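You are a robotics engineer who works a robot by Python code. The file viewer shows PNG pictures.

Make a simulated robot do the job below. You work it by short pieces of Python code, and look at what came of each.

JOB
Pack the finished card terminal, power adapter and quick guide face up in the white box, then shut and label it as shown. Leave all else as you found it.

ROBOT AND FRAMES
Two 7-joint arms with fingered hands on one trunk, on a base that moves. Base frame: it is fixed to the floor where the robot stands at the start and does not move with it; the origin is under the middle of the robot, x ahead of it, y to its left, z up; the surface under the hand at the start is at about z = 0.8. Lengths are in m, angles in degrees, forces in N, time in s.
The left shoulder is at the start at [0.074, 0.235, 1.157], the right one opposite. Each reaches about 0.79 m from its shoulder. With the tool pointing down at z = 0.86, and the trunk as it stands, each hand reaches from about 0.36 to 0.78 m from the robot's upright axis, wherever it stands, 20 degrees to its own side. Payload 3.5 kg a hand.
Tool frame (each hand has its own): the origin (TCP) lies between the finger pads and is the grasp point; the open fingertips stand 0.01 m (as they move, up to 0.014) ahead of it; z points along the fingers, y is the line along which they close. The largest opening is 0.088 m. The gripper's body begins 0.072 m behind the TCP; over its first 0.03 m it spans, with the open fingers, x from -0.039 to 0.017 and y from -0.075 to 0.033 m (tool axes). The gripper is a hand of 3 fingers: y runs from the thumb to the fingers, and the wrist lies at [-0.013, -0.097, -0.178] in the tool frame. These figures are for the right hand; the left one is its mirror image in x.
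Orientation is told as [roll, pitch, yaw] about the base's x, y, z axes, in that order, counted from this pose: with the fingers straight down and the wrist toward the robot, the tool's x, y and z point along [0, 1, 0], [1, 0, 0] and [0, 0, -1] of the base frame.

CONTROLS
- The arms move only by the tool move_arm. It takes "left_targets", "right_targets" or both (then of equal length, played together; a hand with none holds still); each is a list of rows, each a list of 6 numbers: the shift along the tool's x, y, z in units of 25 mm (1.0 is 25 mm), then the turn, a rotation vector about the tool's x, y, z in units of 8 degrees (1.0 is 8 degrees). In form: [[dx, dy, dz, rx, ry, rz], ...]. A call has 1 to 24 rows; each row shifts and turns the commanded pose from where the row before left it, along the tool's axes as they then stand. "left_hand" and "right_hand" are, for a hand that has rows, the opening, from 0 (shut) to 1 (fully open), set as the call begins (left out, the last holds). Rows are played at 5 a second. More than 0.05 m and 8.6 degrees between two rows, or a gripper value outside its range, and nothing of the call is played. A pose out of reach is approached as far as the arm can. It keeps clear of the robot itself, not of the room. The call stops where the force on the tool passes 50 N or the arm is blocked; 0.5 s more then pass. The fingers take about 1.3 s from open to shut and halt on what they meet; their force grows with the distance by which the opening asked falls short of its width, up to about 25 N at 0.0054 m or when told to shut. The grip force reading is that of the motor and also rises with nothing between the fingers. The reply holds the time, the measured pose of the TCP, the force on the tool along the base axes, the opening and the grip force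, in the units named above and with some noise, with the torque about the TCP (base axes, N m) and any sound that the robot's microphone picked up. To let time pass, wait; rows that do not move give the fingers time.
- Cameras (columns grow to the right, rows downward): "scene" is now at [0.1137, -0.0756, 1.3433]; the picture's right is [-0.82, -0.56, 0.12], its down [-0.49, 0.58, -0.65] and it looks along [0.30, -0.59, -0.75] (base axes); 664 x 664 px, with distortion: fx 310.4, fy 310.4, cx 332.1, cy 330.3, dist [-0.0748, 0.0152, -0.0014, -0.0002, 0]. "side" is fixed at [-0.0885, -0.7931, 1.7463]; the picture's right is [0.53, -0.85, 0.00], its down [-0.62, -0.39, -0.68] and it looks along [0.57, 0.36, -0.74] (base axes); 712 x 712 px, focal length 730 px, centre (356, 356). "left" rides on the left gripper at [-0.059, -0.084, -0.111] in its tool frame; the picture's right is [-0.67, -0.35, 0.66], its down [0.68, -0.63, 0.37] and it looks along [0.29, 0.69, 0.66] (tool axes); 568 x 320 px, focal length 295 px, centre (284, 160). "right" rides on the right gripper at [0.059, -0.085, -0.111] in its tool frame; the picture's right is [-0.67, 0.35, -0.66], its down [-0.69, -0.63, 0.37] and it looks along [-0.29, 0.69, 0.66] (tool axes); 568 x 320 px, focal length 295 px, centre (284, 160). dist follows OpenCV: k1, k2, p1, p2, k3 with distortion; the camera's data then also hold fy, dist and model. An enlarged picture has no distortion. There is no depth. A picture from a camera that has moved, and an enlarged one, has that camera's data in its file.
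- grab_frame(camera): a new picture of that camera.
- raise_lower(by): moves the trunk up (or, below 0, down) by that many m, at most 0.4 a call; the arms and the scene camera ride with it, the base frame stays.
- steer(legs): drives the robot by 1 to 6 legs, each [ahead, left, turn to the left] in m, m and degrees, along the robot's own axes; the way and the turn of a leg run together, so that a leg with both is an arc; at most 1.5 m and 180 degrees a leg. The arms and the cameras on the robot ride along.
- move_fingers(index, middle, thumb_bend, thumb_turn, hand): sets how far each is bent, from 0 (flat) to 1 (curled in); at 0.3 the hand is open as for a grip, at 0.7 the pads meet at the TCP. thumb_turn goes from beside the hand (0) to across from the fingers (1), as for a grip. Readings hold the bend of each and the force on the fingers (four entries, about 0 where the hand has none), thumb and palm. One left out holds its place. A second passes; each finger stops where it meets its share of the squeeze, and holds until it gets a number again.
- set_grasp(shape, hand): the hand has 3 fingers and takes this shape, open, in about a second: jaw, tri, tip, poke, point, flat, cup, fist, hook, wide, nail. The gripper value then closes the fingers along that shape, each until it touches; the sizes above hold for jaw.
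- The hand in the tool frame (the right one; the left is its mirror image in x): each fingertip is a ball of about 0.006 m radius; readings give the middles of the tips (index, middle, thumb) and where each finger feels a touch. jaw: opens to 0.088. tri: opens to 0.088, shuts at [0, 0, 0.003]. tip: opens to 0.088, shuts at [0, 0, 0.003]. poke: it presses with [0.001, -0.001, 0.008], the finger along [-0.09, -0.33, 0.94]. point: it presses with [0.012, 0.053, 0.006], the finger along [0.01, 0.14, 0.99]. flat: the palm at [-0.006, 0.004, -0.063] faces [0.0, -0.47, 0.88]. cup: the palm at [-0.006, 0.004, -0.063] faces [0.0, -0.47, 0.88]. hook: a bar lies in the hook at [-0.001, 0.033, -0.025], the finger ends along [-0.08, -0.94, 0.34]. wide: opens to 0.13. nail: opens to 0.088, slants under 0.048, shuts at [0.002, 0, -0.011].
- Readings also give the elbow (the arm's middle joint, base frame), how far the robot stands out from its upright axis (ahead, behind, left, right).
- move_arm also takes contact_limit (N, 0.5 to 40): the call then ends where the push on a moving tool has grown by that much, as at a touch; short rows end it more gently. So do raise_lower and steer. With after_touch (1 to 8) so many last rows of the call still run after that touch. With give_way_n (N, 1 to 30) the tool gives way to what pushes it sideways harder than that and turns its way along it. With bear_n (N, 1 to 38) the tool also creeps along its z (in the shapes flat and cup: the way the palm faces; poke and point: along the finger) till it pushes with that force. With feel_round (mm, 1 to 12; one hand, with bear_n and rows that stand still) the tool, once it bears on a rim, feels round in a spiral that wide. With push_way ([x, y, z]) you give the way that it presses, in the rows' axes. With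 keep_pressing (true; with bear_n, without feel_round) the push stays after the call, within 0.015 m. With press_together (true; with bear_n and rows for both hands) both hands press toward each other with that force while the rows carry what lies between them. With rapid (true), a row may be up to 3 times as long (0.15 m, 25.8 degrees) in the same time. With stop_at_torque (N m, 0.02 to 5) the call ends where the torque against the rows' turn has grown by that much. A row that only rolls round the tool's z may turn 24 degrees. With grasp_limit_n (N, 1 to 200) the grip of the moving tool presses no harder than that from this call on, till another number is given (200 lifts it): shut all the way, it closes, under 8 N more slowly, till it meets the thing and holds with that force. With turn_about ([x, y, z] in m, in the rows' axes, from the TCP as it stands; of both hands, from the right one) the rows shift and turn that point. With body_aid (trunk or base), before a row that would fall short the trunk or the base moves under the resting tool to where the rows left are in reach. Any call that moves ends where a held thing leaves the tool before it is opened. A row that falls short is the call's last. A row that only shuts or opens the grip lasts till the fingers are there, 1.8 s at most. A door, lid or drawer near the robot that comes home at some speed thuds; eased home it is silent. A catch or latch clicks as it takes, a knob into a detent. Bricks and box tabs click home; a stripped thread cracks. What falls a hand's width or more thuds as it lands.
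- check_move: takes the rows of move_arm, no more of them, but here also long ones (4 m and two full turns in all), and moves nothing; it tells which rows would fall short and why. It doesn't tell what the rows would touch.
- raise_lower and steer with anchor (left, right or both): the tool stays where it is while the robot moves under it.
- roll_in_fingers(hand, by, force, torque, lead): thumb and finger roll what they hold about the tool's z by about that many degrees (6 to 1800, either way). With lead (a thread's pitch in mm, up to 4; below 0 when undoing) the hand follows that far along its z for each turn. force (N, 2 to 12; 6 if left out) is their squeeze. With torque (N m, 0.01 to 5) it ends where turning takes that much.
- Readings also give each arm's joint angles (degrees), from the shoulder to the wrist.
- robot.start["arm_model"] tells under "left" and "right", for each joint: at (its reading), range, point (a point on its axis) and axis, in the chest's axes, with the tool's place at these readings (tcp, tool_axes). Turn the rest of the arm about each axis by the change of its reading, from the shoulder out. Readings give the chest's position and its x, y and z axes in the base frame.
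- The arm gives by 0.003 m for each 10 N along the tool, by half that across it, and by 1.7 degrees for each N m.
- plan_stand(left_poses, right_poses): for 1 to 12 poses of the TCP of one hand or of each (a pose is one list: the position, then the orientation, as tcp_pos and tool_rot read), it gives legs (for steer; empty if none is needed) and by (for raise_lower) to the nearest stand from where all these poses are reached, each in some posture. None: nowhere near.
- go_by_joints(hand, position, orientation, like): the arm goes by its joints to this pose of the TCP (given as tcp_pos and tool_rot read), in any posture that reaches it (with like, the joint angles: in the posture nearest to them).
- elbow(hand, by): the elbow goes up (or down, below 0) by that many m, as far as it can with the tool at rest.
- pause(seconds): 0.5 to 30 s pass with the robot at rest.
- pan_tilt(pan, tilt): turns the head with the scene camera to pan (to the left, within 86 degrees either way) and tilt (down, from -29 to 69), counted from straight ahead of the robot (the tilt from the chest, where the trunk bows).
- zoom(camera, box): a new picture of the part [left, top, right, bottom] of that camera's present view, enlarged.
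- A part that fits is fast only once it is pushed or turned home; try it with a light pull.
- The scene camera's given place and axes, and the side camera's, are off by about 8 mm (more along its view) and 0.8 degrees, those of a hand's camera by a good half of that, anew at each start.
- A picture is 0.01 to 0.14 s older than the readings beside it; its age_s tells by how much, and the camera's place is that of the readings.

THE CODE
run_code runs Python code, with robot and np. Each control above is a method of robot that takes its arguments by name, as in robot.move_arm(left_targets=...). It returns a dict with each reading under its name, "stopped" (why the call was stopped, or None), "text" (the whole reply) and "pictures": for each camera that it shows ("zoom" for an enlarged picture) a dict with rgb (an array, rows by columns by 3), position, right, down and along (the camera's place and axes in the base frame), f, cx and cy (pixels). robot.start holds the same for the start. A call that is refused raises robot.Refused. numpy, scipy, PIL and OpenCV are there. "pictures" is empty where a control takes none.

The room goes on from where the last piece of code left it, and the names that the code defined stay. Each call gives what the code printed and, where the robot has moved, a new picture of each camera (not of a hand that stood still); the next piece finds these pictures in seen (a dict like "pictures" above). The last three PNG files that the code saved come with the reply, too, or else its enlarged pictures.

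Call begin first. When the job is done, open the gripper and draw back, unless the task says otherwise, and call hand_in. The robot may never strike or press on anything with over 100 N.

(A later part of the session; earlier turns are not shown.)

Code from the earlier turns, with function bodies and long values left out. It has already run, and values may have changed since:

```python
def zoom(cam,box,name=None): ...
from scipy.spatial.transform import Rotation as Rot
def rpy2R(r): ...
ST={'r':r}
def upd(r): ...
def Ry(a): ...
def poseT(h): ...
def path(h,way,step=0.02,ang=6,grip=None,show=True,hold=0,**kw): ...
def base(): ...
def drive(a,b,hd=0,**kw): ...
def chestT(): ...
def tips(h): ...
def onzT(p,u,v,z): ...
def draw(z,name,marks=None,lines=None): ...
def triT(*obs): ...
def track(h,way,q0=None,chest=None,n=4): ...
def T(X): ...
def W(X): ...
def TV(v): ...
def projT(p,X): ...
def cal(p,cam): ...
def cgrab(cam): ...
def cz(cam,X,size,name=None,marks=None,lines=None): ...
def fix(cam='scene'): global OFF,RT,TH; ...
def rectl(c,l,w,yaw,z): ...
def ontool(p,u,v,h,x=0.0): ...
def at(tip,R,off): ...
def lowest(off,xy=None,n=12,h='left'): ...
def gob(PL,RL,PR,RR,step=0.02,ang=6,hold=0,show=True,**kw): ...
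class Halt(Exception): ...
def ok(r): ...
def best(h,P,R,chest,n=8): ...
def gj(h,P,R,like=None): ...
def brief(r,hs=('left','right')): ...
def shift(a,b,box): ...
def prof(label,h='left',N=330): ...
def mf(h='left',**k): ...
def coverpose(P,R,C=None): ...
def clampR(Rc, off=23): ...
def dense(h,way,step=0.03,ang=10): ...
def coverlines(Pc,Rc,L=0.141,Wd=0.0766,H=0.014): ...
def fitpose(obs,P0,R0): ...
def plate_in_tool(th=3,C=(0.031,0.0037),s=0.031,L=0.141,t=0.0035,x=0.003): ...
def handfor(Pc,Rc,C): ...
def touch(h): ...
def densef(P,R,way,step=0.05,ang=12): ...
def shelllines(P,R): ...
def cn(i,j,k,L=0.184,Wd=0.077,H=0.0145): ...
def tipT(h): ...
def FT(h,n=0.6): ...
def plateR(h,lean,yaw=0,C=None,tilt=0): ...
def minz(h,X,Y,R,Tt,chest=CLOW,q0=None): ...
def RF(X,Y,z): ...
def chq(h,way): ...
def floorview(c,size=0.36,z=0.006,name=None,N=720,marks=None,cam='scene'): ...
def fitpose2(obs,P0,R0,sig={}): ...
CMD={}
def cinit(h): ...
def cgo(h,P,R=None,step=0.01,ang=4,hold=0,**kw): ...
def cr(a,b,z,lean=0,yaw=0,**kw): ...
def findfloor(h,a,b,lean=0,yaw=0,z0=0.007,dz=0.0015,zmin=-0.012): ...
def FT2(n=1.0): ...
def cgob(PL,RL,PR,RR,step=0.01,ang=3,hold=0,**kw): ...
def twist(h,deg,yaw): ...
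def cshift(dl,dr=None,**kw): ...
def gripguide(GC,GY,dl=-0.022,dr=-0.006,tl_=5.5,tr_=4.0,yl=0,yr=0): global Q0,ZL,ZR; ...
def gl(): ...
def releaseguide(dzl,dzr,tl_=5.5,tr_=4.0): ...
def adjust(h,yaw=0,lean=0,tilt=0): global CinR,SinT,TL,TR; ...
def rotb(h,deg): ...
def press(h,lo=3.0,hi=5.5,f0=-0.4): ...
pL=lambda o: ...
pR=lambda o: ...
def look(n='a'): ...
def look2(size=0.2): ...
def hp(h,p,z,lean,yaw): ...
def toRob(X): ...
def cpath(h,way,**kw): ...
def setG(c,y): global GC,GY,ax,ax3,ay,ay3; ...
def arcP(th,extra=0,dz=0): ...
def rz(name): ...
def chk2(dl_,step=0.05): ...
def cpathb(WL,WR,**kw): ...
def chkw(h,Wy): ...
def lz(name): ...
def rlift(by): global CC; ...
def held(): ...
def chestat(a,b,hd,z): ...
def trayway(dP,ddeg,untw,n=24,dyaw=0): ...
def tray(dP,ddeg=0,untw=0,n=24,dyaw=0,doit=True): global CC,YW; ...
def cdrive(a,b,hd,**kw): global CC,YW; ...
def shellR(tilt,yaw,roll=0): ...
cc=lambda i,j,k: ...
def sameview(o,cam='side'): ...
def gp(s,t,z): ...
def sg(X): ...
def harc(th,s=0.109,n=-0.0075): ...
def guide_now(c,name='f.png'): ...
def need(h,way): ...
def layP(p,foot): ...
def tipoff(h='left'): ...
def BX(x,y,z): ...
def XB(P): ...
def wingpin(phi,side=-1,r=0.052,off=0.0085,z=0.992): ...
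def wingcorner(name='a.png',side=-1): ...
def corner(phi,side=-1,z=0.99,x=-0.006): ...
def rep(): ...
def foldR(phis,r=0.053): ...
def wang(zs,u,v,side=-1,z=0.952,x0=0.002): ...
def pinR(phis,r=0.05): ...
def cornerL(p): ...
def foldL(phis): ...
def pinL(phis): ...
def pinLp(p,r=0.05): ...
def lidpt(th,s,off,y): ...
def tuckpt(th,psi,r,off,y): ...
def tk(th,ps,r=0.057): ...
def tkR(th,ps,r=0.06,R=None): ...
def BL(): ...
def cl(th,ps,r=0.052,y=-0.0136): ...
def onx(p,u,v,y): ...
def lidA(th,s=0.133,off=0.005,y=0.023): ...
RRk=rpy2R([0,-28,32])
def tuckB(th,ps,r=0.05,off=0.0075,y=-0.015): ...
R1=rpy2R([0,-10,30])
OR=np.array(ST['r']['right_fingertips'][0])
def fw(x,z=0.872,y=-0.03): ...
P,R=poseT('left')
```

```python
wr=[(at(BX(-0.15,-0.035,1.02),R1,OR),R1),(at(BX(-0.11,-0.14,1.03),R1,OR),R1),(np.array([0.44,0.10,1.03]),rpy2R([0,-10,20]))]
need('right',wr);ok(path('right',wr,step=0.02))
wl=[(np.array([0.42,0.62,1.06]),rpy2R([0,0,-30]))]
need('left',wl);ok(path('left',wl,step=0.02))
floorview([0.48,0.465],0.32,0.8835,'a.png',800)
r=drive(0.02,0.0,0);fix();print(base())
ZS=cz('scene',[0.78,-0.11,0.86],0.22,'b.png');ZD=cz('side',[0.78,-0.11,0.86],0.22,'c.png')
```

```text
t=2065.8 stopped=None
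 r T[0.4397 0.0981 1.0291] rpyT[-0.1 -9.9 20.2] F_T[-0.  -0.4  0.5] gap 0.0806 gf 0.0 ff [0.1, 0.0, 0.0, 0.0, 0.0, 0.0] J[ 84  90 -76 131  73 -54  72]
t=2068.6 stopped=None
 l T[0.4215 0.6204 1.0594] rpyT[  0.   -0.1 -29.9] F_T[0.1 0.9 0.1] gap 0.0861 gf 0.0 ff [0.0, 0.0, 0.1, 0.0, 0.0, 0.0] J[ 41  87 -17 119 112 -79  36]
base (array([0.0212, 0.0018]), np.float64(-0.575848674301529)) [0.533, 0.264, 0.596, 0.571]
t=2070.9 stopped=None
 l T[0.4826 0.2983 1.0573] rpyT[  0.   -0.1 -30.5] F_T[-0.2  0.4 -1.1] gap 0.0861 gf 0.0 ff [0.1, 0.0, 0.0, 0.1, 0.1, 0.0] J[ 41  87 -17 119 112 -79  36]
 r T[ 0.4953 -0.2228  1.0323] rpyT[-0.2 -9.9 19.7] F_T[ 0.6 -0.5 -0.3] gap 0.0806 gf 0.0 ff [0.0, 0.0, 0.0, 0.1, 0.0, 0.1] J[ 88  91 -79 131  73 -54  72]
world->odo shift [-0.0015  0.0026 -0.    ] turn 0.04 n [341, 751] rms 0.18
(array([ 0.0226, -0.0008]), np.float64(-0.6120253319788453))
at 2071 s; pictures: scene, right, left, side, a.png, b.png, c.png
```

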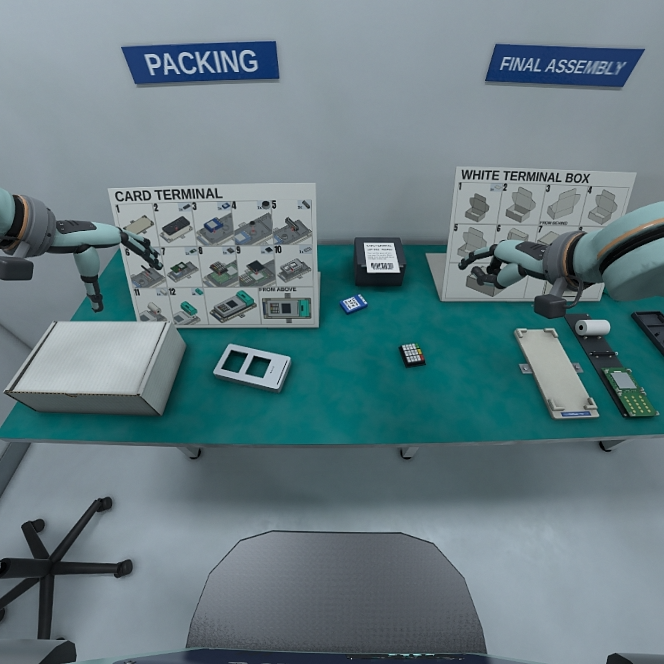

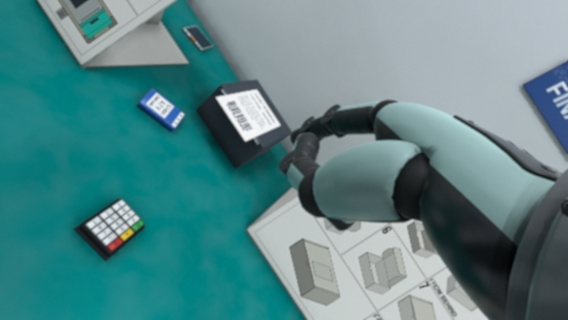

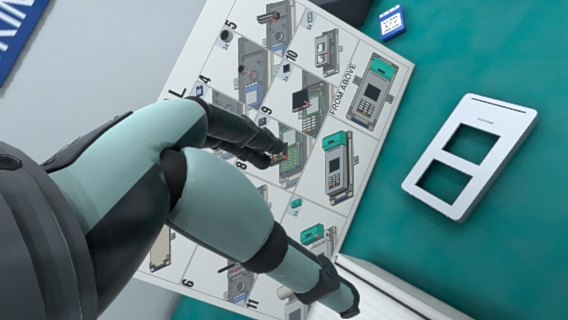

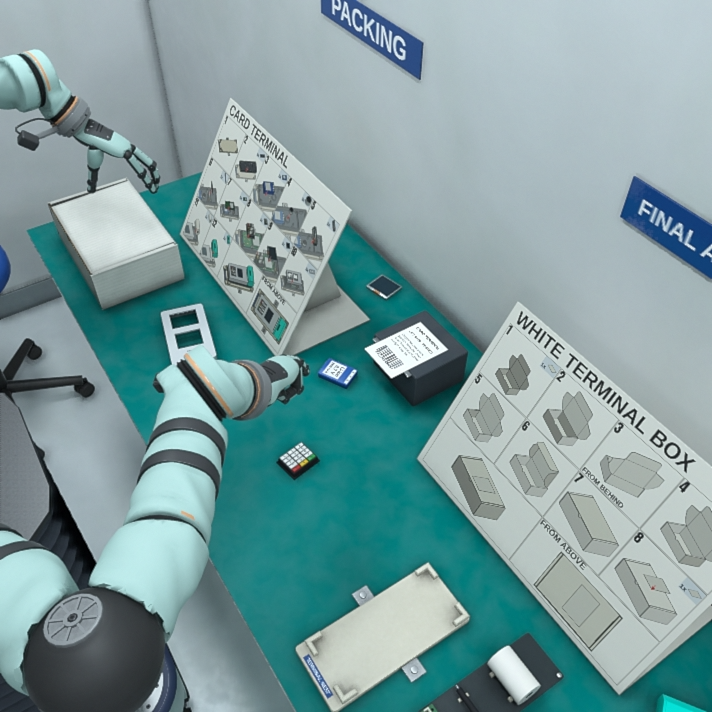

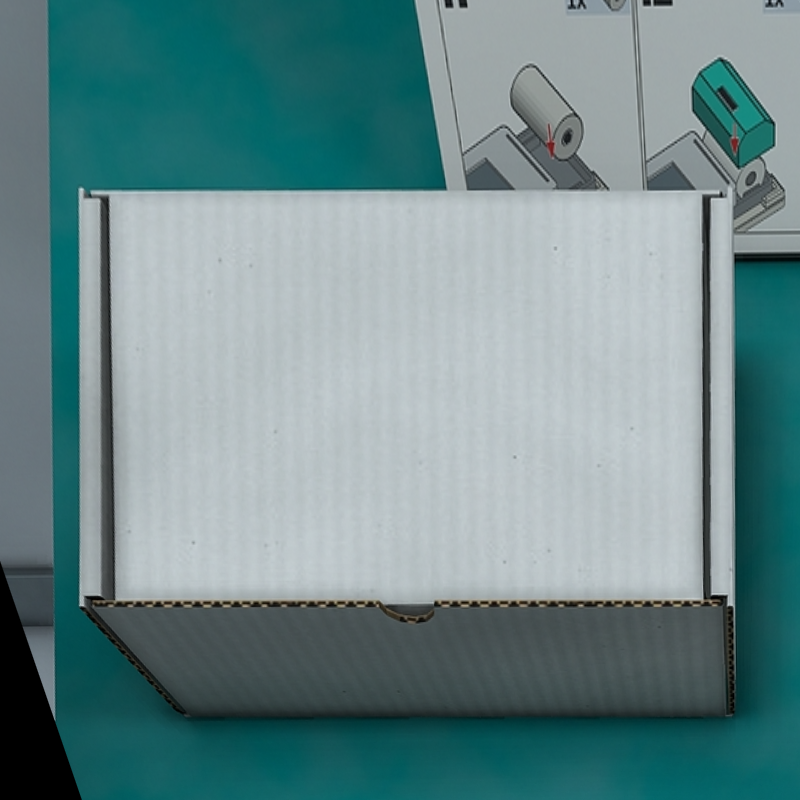

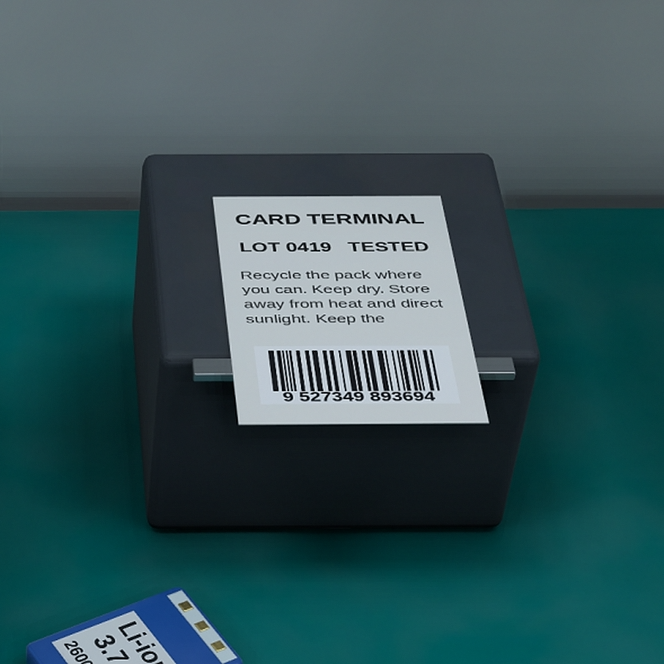

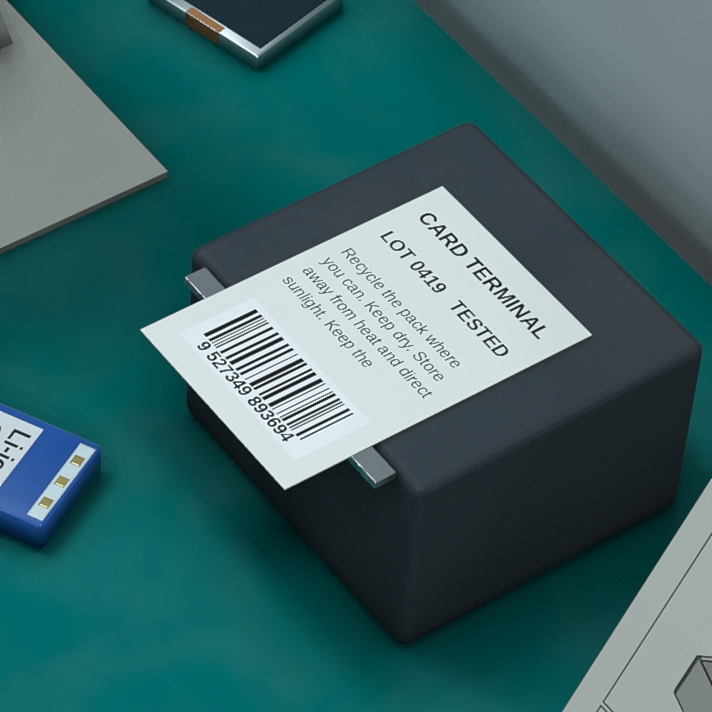

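```python
pp={'BL':((214,197),(443,187)),'BR':((440,195),(592,336)),'FR':((489,423),(286,489)),'FL':((238,425),(140,330)),'barL':((194,374),(186,277)),'barR':((515,372),(380,483)),'dispFRbot':((500,526),(405,643)),'dispBR':((492,155),(702,348))}
LB={}
for k,(s,d) in pp.items(): LB[k],e=triT((ZS,)+s,(ZD,)+d);print(k,LB[k],e)
print(np.linalg.norm(LB['BL']-LB['FL']),np.linalg.norm(LB['FR']-LB['FL']))
print(ST['r']['trunk travel left (down, up)'],ST['r']['stands out'])
```

```text
BL [ 0.8375 -0.0741  0.874 ] [0.0, 0.0]
BR [ 0.8383 -0.1503  0.874 ] [0.0003, 0.0003]
FR [ 0.7239 -0.1514  0.8736] [0.0002, 0.0002]
FL [ 0.7228 -0.0745  0.8735] [0.0001, 0.0001]
barL [ 0.7477 -0.0625  0.8726] [0.0, 0.0]
barR [ 0.7496 -0.1632  0.8721] [0.0001, 0.0001]
dispFRbot [ 0.758  -0.1721  0.7995] [0.0007, 0.0007]
dispBR [ 0.8644 -0.1714  0.8722] [0.0001, 0.0001]
0.11473386543227478 0.07685175130279291
[-0.238, 0.217] [0.533, 0.264, 0.596, 0.571]
at 2071 s; pictures: none, as the robot has not moved
```

```python
upd(robot.set_grasp(shape='jaw',hand='right'))
RLab=rpy2R([0,-58,0.7])
PL0=np.array([0.734,-0.1128+0.001,0.8753])
wr=[(PL0+[-0.10,0,0.07],RLab),(PL0+[-0.04,0,0.0],RLab)]
print(chq('right',wr+[(PL0,RLab)]))
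track('right',dense('right',wr+[(PL0,RLab)],0.06,20))
need('right',wr+[(PL0,RLab)])
ok(path('right',wr[:1],step=0.015,grip=0.32));cinit('right')
ok(cgo('right',*wr[1],step=0.008,contact_limit=4));print(tips('right'),T(ST['r']['right_elbow']))
ZD=cz('side',[0.66,-0.11,0.86],0.34,'a.png');ZR=cz('right',[0.73,-0.112,0.874],0.12,'b.png',lines=[[LB[k] for k in ('BL','BR','FR','FL','BL')]])
```

```text
every row is in reach
[ 0.532 -0.199  1.009] [ 79  81 -77 130  44 -60  96] err 0.000 margin 14 elbow [ 0.2456 -0.4916  1.2042]
[ 0.566 -0.17   0.988] [ 69  69 -74 126  23 -72 111] err 0.000 margin 18 elbow [ 0.2798 -0.468   1.1455]
[ 0.6   -0.141  0.966] [ 64  56 -75 116   5 -80 121] err 0.000 margin 28 elbow [ 0.3044 -0.4302  1.0877]
[ 0.634 -0.112  0.945] [ 61  43 -77 100 -11 -87 132] err 0.000 margin 40 elbow [ 0.3212 -0.3785  1.0408]
[ 0.664 -0.112  0.91 ] [ 62  38 -80  88 -17 -81 137] err 0.000 margin 35 elbow [ 0.328  -0.3565  1.0314]
[ 0.694 -0.112  0.875] [ 63  32 -82  73 -22 -74 143] err 0.000 margin 29 elbow [ 0.3344 -0.3268  1.0206]
[ 0.734 -0.112  0.875] [ 66  27 -84  59 -25 -67 146] err 0.000 margin 26 elbow [ 0.3471 -0.2963  1.0275]
t=2077.7 stopped=None
 r T[ 0.6321 -0.1133  0.9484] rpyT[  0.3 -57.8   0.9] F_T[ 0.1  0.4 -0.6] gap 0.0294 gf 0.1 ff [0.0, 0.1, 0.1, 0.0, 0.1, 0.0] J[ 60  43 -75 102 -12 -86 129]
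[[ 0.7098 -0.1065  0.89  ]
 [ 0.7099 -0.1213  0.8902]
 [ 0.6881 -0.112   0.8551]] [ 0.3324 -0.3268  1.0174]
at 2082 s; pictures: scene, right, side, a.png, b.png
```

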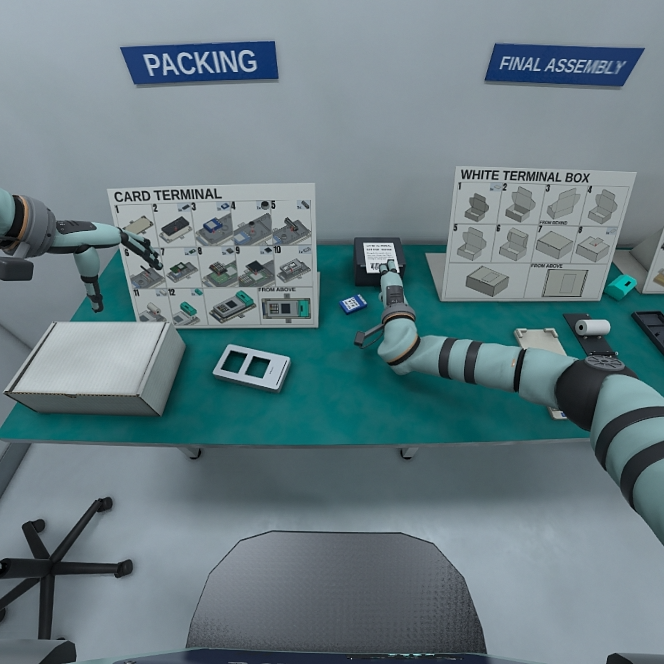

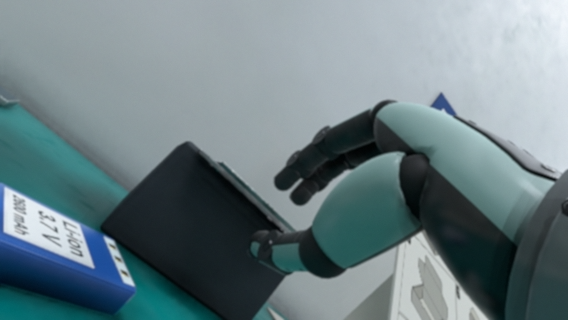

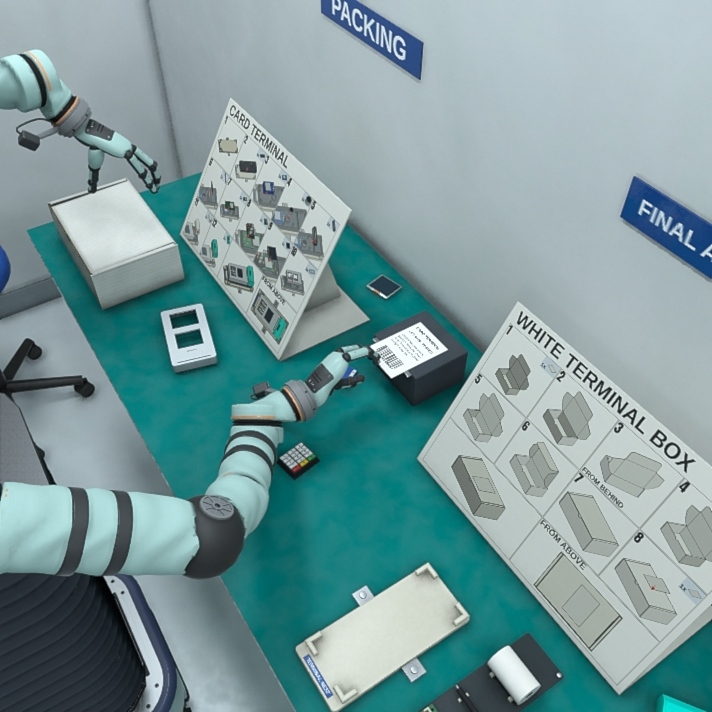

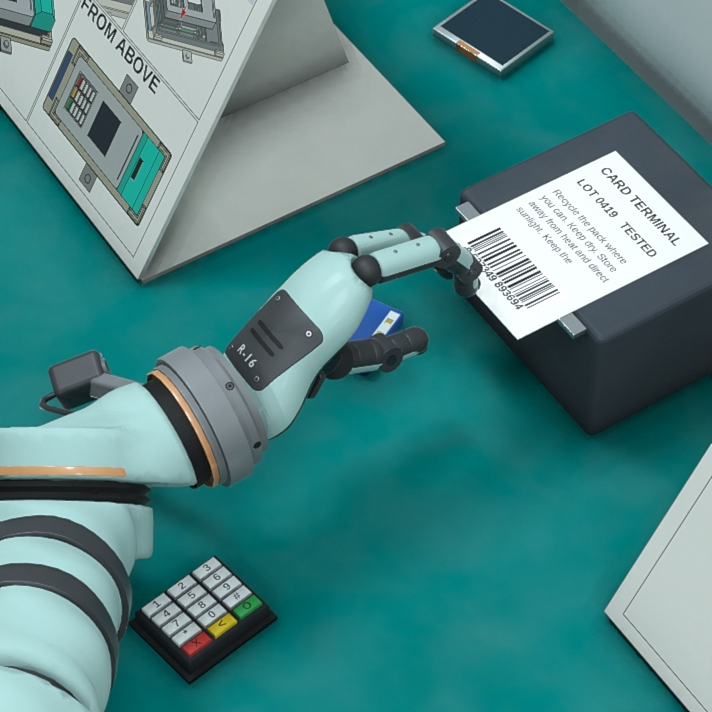

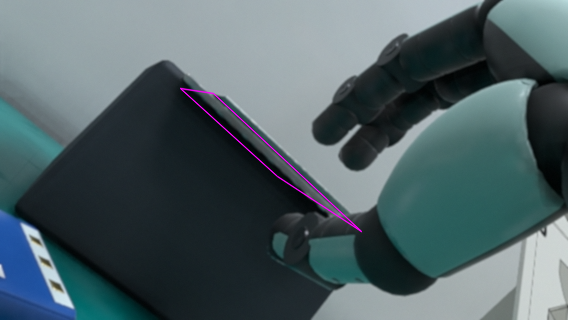

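```python
PL0=PL0+[0,0,0.0005]
r=cgo('right',PL0,RLab,step=0.004,contact_limit=2);ok(r);print(tips('right'),FT('right'))
ZR=cz('right',[0.735,-0.112,0.874],0.07,'a.png')
for g in (0.2,0.1,0.0):
    r=upd(robot.move_arm(right_targets=[[0]*6]*3,right_hand=g,grasp_limit_n=6));print(g,np.round(tips('right'),4).tolist(),FT('right'),r['right_finger_gap'])
ZR=cz('right',[0.735,-0.112,0.874],0.07,'b.png');ZD=cz('side',[0.76,-0.11,0.87],0.18,'c.png',lines=[[LB[k] for k in ('BL','BR','FR','FL','BL')]])
```

```text
[[ 0.7488 -0.1081  0.8899]
 [ 0.7489 -0.1229  0.8901]
 [ 0.7271 -0.1137  0.855 ]] (array([-0.069 ,  0.8516,  0.3   ]), array([-0.0176,  0.0138,  0.03  ]), [0.1, 0.0, 0.1, 0.0, 0.0, 0.0])
0.2 [[0.7467, -0.1083, 0.8856], [0.7476, -0.122, 0.885], [0.7293, -0.113, 0.8611]] (array([ 0.9314, -0.3355,  0.3   ]), array([ 0.0048,  0.0133, -0.01  ]), [0.0, 0.1, 0.0, 0.0, 0.1, 0.0]) 0.0183
0.1 [[0.7447, -0.1082, 0.8807], [0.7437, -0.122, 0.8809], [0.7323, -0.1136, 0.8637]] (array([ 0.3938, -0.3673,  0.5   ]), array([ 0.0266, -0.0096,  0.02  ]), [0.2, 0.0, 0.0, 0.1, 0.1, 0.1]) 0.0076
0.0 [[0.7422, -0.1058, 0.8785], [0.7431, -0.1221, 0.8819], [0.7339, -0.1121, 0.8696]] (array([-0.4578, -0.4363,  3.7   ]), array([-0.0075, -0.1251,  0.05  ]), [6.6, 3.2, 0.0, 0.1, 5.8, 0.1]) 0.0029
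at 2092 s; pictures: scene, right, side, a.png, b.png, c.png
```

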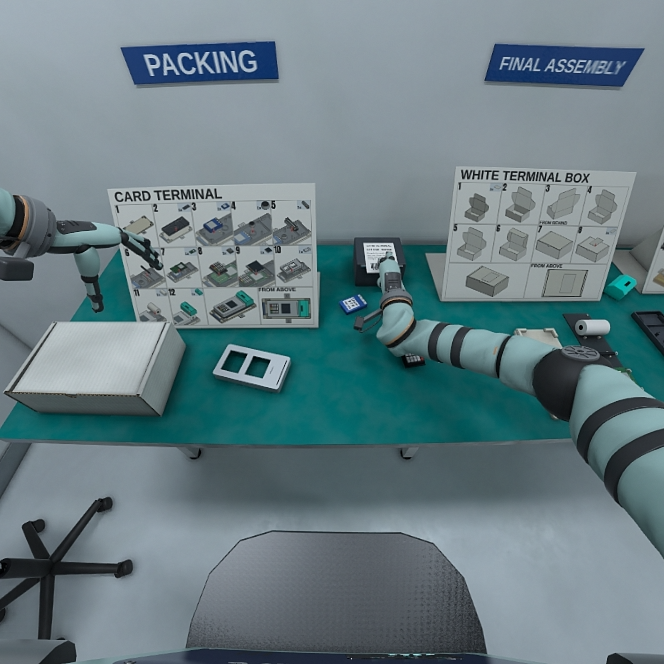

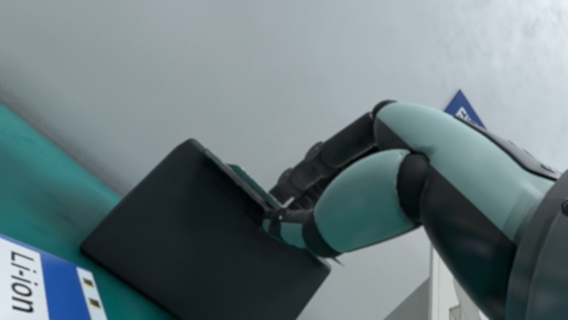

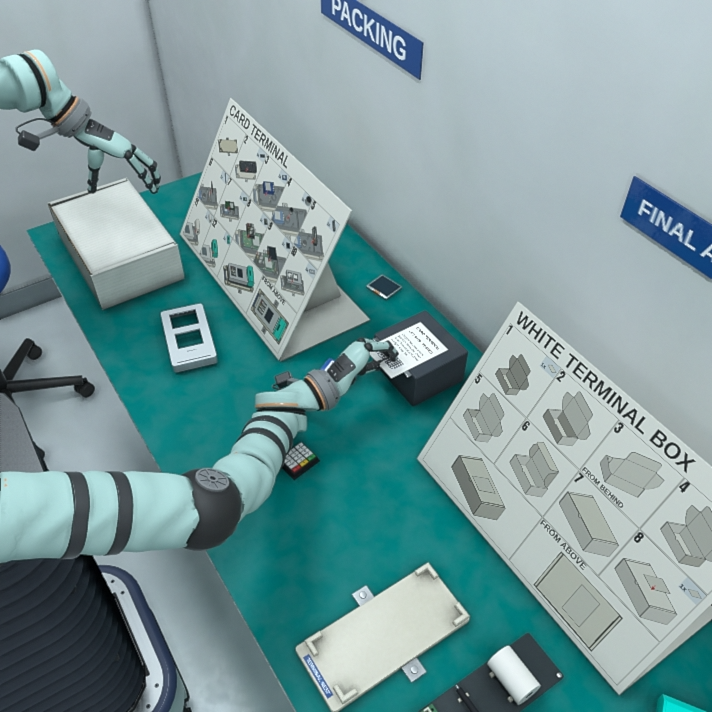

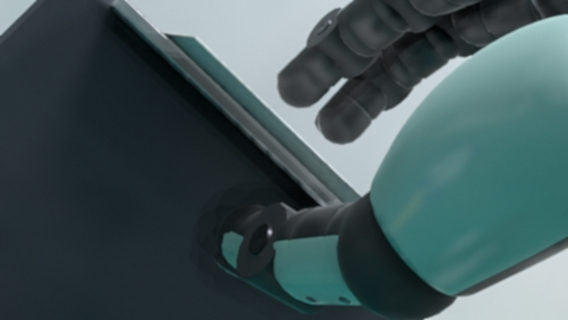

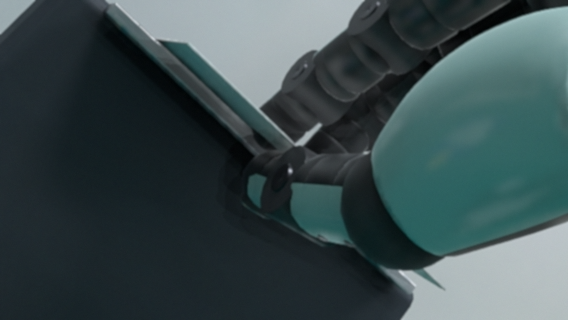

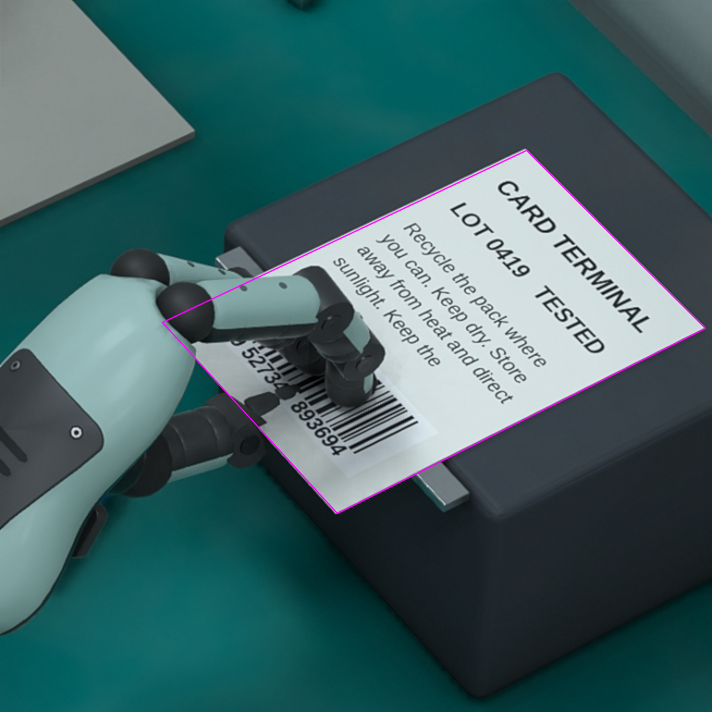

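```python
P0=CMD['right'][0].copy()
for d in ((0,0.001),(-0.002,0.0015),(-0.004,0.0025),(-0.007,0.004)):
    r=cgo('right',P0+[d[0],0,d[1]],RLab,step=0.001,contact_limit=8)
    f=FT('right');print(d,r['stopped'],np.round(f[0],1),f[2],np.round(tips('right'),4).tolist(),[l for l in r['text'].split('\n') if 'heard' in l])
    if r['stopped']: break
ZR=cz('right',[0.735,-0.112,0.874],0.07,'b.png');ZD=cz('side',[0.76,-0.11,0.87],0.2,'c.png',lines=[[LB[k] for k in ('BL','BR','FR','FL','BL')]])
```

```text
(0, 0.001) None [0.6 0.2 2.1] [6.3, 2.4, 0.1, 0.0, 6.2, 0.0] [[0.7422, -0.1058, 0.8786], [0.7424, -0.122, 0.8814], [0.7339, -0.1121, 0.8697]] []
(-0.002, 0.0015) None [-0.  -0.7  0.9] [5.1, 2.0, 0.0, 0.1, 6.7, 0.0] [[0.7393, -0.1069, 0.8792], [0.7402, -0.1218, 0.8821], [0.7317, -0.1118, 0.8703]] []
(-0.004, 0.0025) None [-0.3  0.1 -0.1] [4.5, 1.4, 0.0, 0.0, 6.4, 0.0] [[0.7381, -0.1064, 0.8786], [0.7391, -0.1212, 0.8802], [0.7301, -0.112, 0.8692]] []
(-0.007, 0.004) None [-0.3 -0.6  0.7] [4.9, 1.6, 0.0, 0.0, 5.8, 0.0] [[0.735, -0.1053, 0.8815], [0.7361, -0.1199, 0.884], [0.7271, -0.1111, 0.8717]] []
at 2098 s; pictures: scene, right, side, b.png, c.png
```

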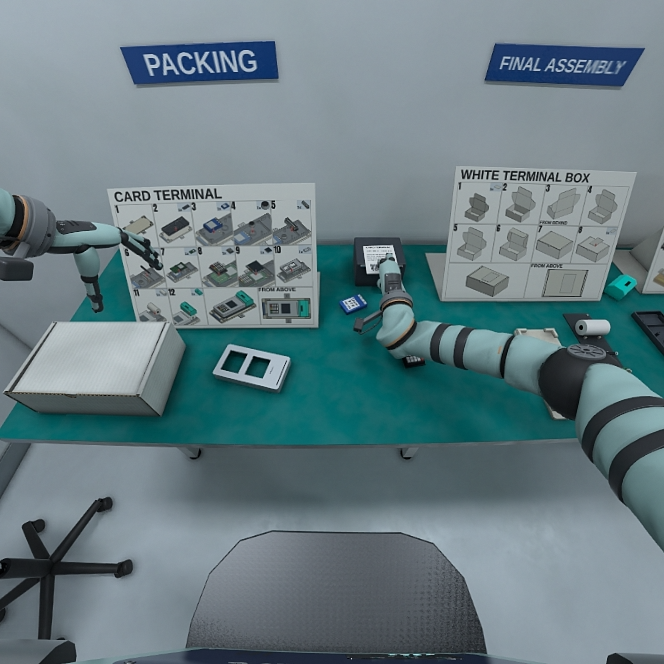

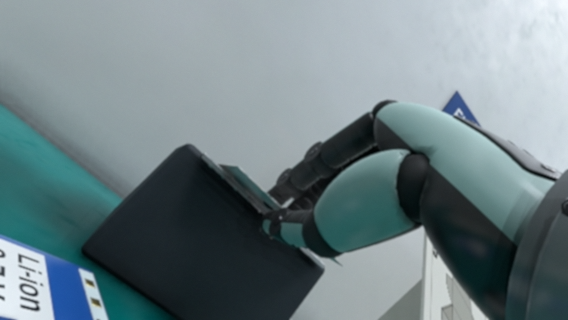

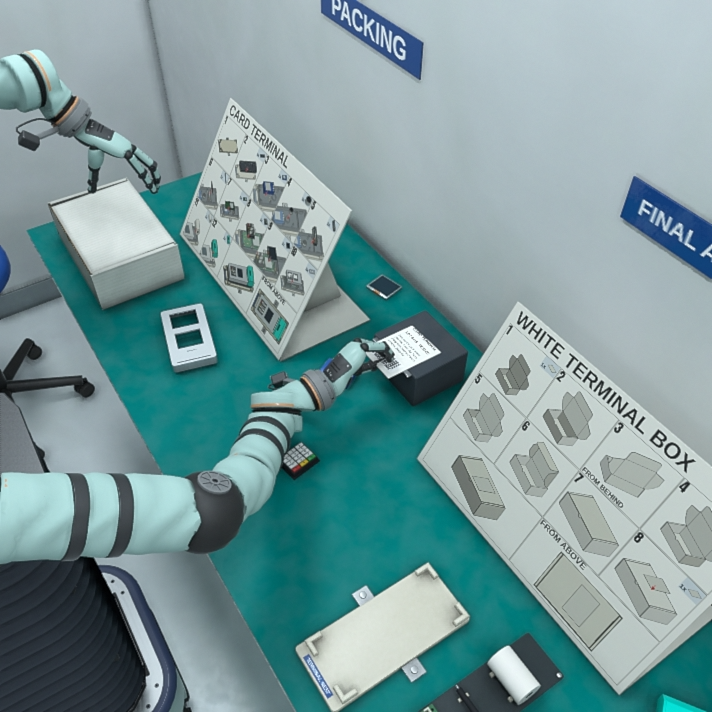

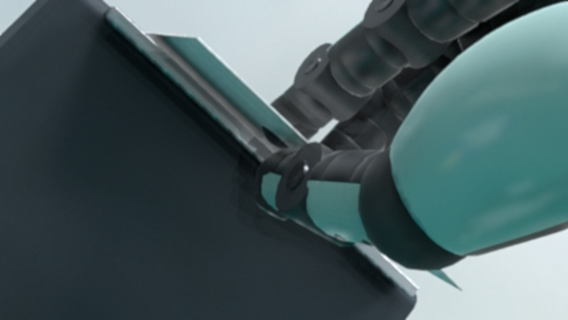

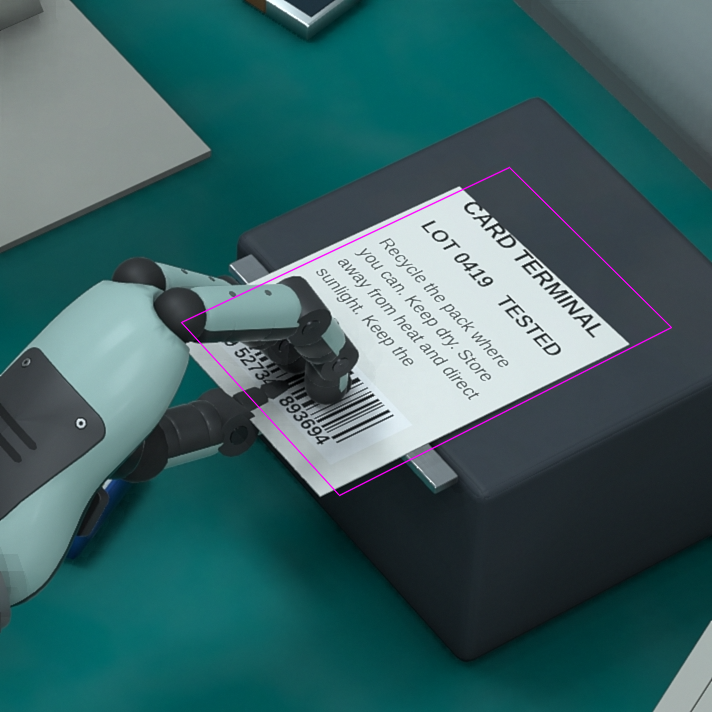

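```python
P1=CMD['right'][0].copy()
ok(cgo('right',P1+[-0.003,0,0.02],RLab,step=0.002));print(FT('right'),np.round(tips('right'),4).tolist())
ZD=cz('side',[0.76,-0.11,0.88],0.2,'a.png')
ok(cgo('right',P1+[-0.01,0,0.075],rpy2R([0,-64,0.7]),step=0.003));print(FT('right'),np.round(tips('right'),4).tolist(),ST['r']['right_fingertips'])
ZD=cz('side',[0.76,-0.11,0.92],0.22,'b.png');ZS=cz('scene',[0.76,-0.11,0.92],0.22,'c.png')
```

```text
(array([-0.7665, -0.25  , -0.1   ]), array([ 0.0085, -0.0181,  0.    ]), [4.0, 1.0, 0.0, 0.0, 4.7, 0.0]) [[0.7331, -0.1058, 0.9007], [0.7329, -0.1203, 0.9019], [0.7245, -0.1112, 0.8931]]
(array([-0.6706,  0.0161, -0.6   ]), array([0.0005, 0.0224, 0.03  ]), [2.7, 1.3, 0.0, 0.0, 4.2, 0.0]) [[0.7242, -0.1069, 0.9563], [0.7254, -0.1211, 0.9581], [0.7188, -0.111, 0.9495]] [[0.0046, 0.0037, 0.0024], [-0.0096, 0.0058, 0.0027], [0.0006, -0.0048, 0.0005]]
at 2106 s; pictures: scene, right, side, a.png, b.png, c.png
```

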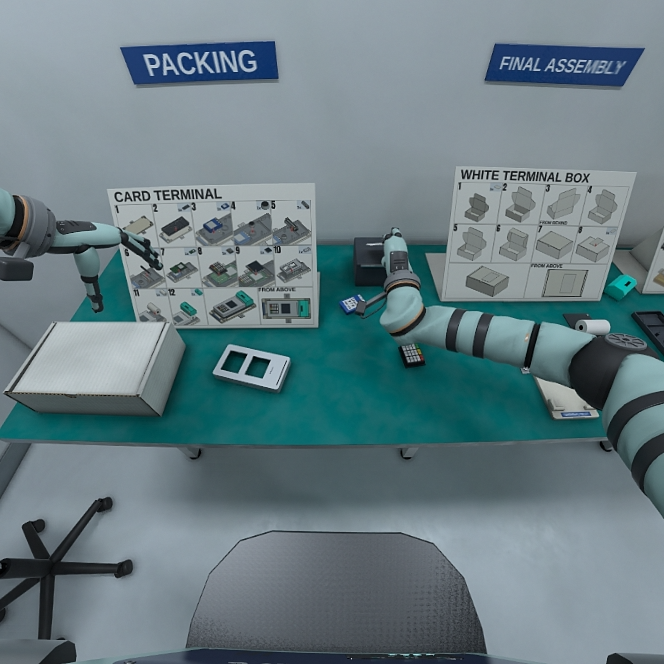

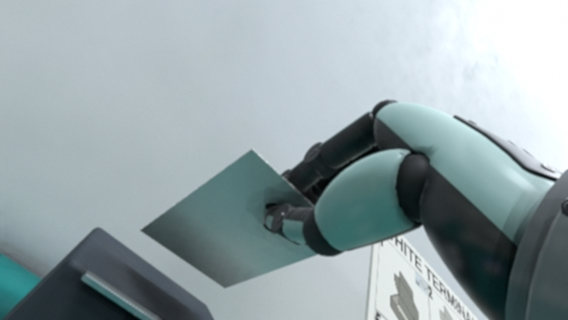

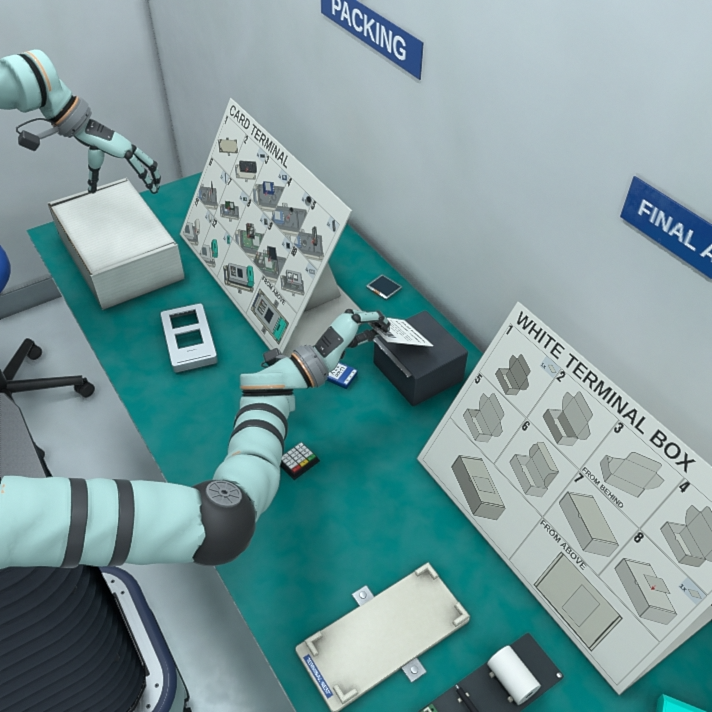

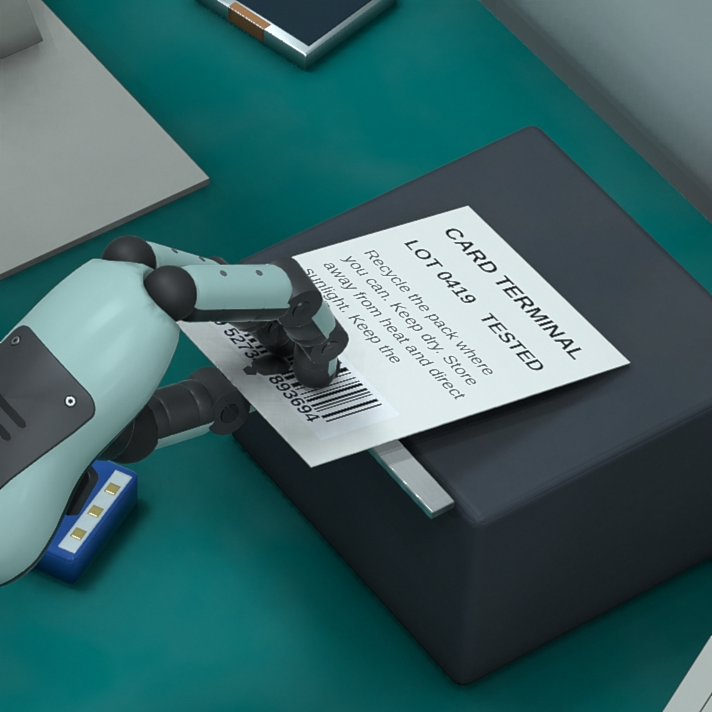

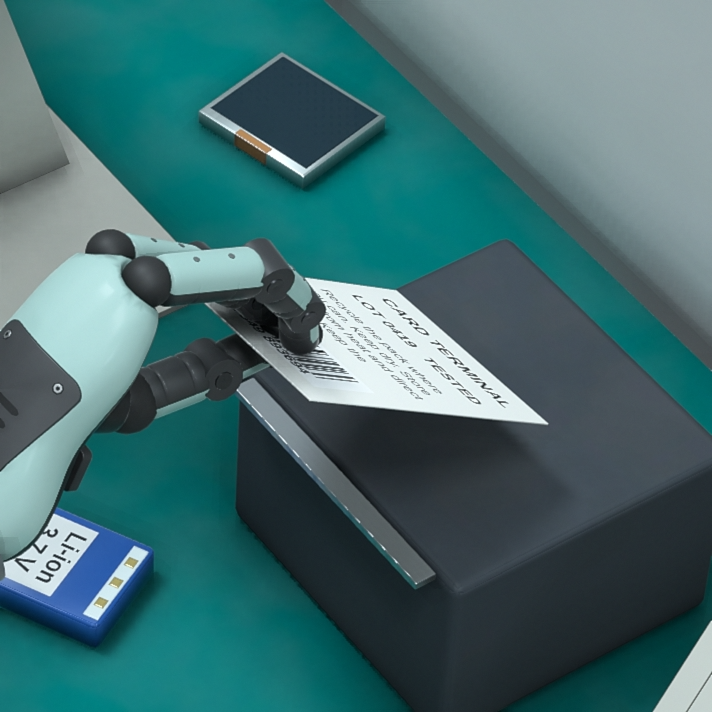

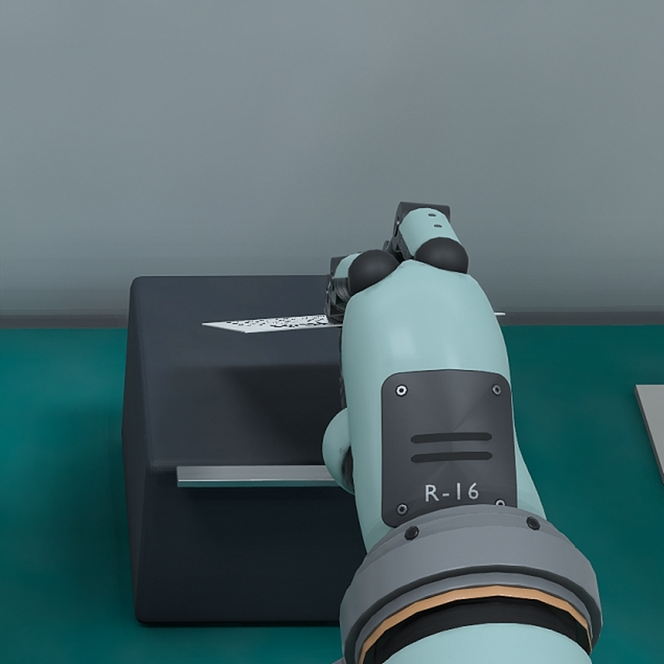

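```python
LM={'BL':np.array([0.0572,0.0382,0]),'BR':np.array([0.0572,-0.0382,0]),'FL':np.array([-0.0572,0.0382,0]),'FR':np.array([-0.0572,-0.0382,0])}
obs=[(ZD,LM['BL'],np.array([398,290])),(ZD,LM['BR'],np.array([548,424])),(ZD,LM['FR'],np.array([309,401])),(ZS,LM['BL'],np.array([202,324])),(ZS,LM['FL'],np.array([246,333])),(ZS,LM['FR'],np.array([505,313]))]
Pl,Rl=fitpose2(obs,np.array([0.76,-0.112,0.925]),Ry(30))
print(Pl,Rot.from_matrix(Rl).as_euler('xyz',degrees=True))
P,R=poseT('right');LT=R.T@(Pl-P);LR=R.T@Rl;print(LT,LR)
print('tips in label frame',[Rl.T@(t-Pl) for t in tips('right')])
ZR=cgrab('right');print({k:projT(ZR,Pl+Rl@m) for k,m in LM.items()})
ZR=cz('right',Pl,0.14,'a.png',lines=[[Pl+Rl@LM[k] for k in ('BL','BR','FR','FL','BL')]])
```

```text
res mm [-0.5  0.3  0.2 -0.1  0.3 -0.2  0.2 -0.2 -0.2 -0.2  0.   0.4] cam off [ 0.   0.1 -0.1  0. ]
[ 0.7578 -0.1115  0.9299] [-3.2672 34.4327  1.0203]
[-0.0001 -0.0056  0.0441] [[ 0.0126  0.9979  0.0638]
 [-0.1536 -0.0611  0.9862]
 [ 0.9881 -0.0222  0.1525]]
tips in label frame [array([-0.0426,  0.005 ,  0.0031]), array([-0.0428, -0.0093,  0.0044]), array([-0.0432,  0.0016, -0.0058])]
{'BL': array([134.7049, 229.7737]), 'BR': array([219.4869, 287.2199]), 'FL': array([242.181 , 150.6275]), 'FR': array([341.9086, 242.4737])}
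at 2106 s; pictures: a.png
```

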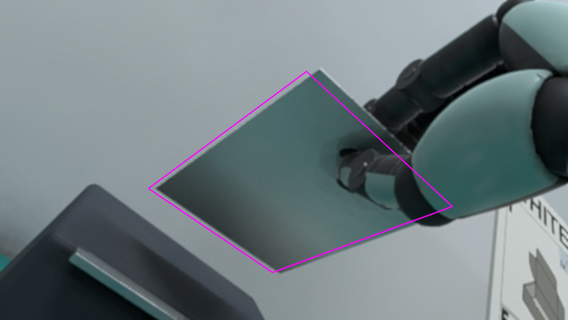

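```python
zb=cal(zoom('scene',[530,250,602,312]),'scene');draw(zb,'a.png');print(zb['rgb'].shape)
P,R=poseT('right')
def onplaneT(p,u,v,P0,n):
    A=onzT(p,u,v,0.8);C=T(p['position']);d=A-C;return C+d*np.dot(P0-C,n)/np.dot(d,n)
for uv in ((224,380),(243,385),(215,398),(160,418),(135,432),(105,432),(80,485)):
    print(uv,np.round(R.T@(onplaneT(ZD,*uv,P+R@np.array([-0.004,0,0]),R[:,0])-P),4))
```

```text
(664, 664, 3)
(224, 380) [-0.004 -0.014 -0.009]
(243, 385) [-0.004  -0.0164 -0.    ]
(215, 398) [-0.004  -0.0207 -0.0091]
(160, 418) [-0.004  -0.027  -0.0279]
(135, 432) [-0.004  -0.0317 -0.0354]
(105, 432) [-0.004  -0.0308 -0.0475]
(80, 485) [-0.004  -0.0508 -0.0477]
at 2106 s; pictures: a.png
```

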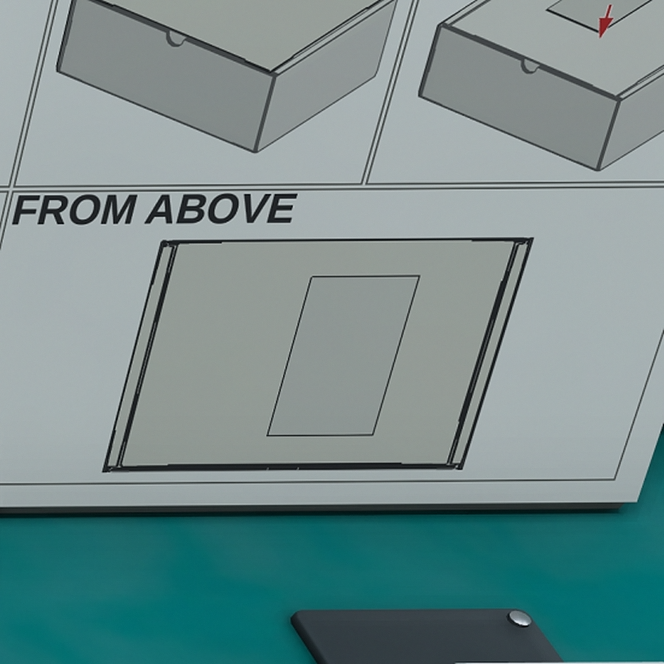

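```python
import cv2
src=np.float32([[162,240],[533,238],[463,469],[103,471]]);dst=np.float32([[0.0835,0.1307],[0.0835,-0.1307],[-0.0835,-0.1307],[-0.0835,0.1307]])
Hm=cv2.getPerspectiveTransform(src,dst)
lab=cv2.perspectiveTransform(np.float32([[[311,277],[420,276],[374,435],[267,436]]]),Hm)[0];print(lab,lab.mean(0))
# plan
ch=chestT();print(ch if not isinstance(ch,tuple) else ch[0])
```

```text
[[ 0.0568  0.0184]
 [ 0.0571 -0.0587]
 [-0.0579 -0.0588]
 [-0.0582  0.0185]] [-0.0005 -0.0202]
[0.0332 0.0003 1.1611]
at 2106 s; pictures: none, as the robot has not moved
```

```python
RLab2=rpy2R([0,-70,0])
wr=[(np.array([0.58,-0.11,1.0]),RLab2),(np.array([0.56,0.09,1.01]),RLab2)]
print(chq('right',wr));q=track('right',dense('right',wr,0.08,20))
track('right',[(np.array([0.56,0.115,z]),RLab2) for z in (0.96,0.90)],q)
need('right',wr)
ok(path('right',wr,step=0.012));print(ST['r']['right_finger forces'],ST['r']['right_fingertips'])
ZR=cz('right',poseT('right')[0]+poseT('right')[1]@LT,0.14,'a.png',lines=[[poseT('right')[0]+poseT('right')[1]@(LT+LR@LM[k]) for k in ('BL','BR','FR','FL','BL')]])
```

```text
every row is in reach
[ 0.65  -0.111  0.977] [ 59  40 -73  97 -22 -85 133] err 0.000 margin 39 elbow [ 0.3203 -0.3703  1.0295]
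[ 0.58 -0.11  1.  ] [ 53  44 -70 113 -23 -95 128] err 0.000 margin 31 elbow [ 0.2947 -0.3936  1.0133]
[ 0.573 -0.043  1.003] [  57   33  -73  108  -19 -103  126] err 0.000 margin 36 elbow [ 0.32   -0.3368  1.0025]
[0.567 0.023 1.007] [  63   22  -77  101  -14 -110  128] err 0.000 margin 43 elbow [ 0.339  -0.2739  1.0043]
[0.56 0.09 1.01] [  68   10  -79   90  -10 -114  130] err 0.000 margin 33 elbow [ 0.3452 -0.2077  1.0122]
[0.56  0.115 0.96 ] [  66    3  -82   77  -14 -112  137] err 0.000 margin 26 elbow [ 0.3287 -0.1756  0.9956]
[0.56  0.115 0.9  ] [  62   -1  -87   65  -18 -109  145] err 0.000 margin 22 elbow [ 0.3087 -0.1597  0.9758]
t=2112.6 stopped=None
 r T[0.5615 0.0901 1.0104] rpyT[ -0.2 -69.8   0.1] F_T[ 0.2 -1.  -0.5] gap 0.0016 gf 6.1 ff [2.7, 1.5, 0.0, 0.0, 4.2, 0.0] J[  63    9  -74   90  -18 -108  123]
[2.7, 1.5, 0.0, 0.0, 4.2, 0.0] [[0.0046, 0.0037, 0.0024], [-0.0089, 0.005, 0.0027], [0.0006, -0.0048, 0.0005]]
at 2113 s; pictures: scene, right, side, a.png
```

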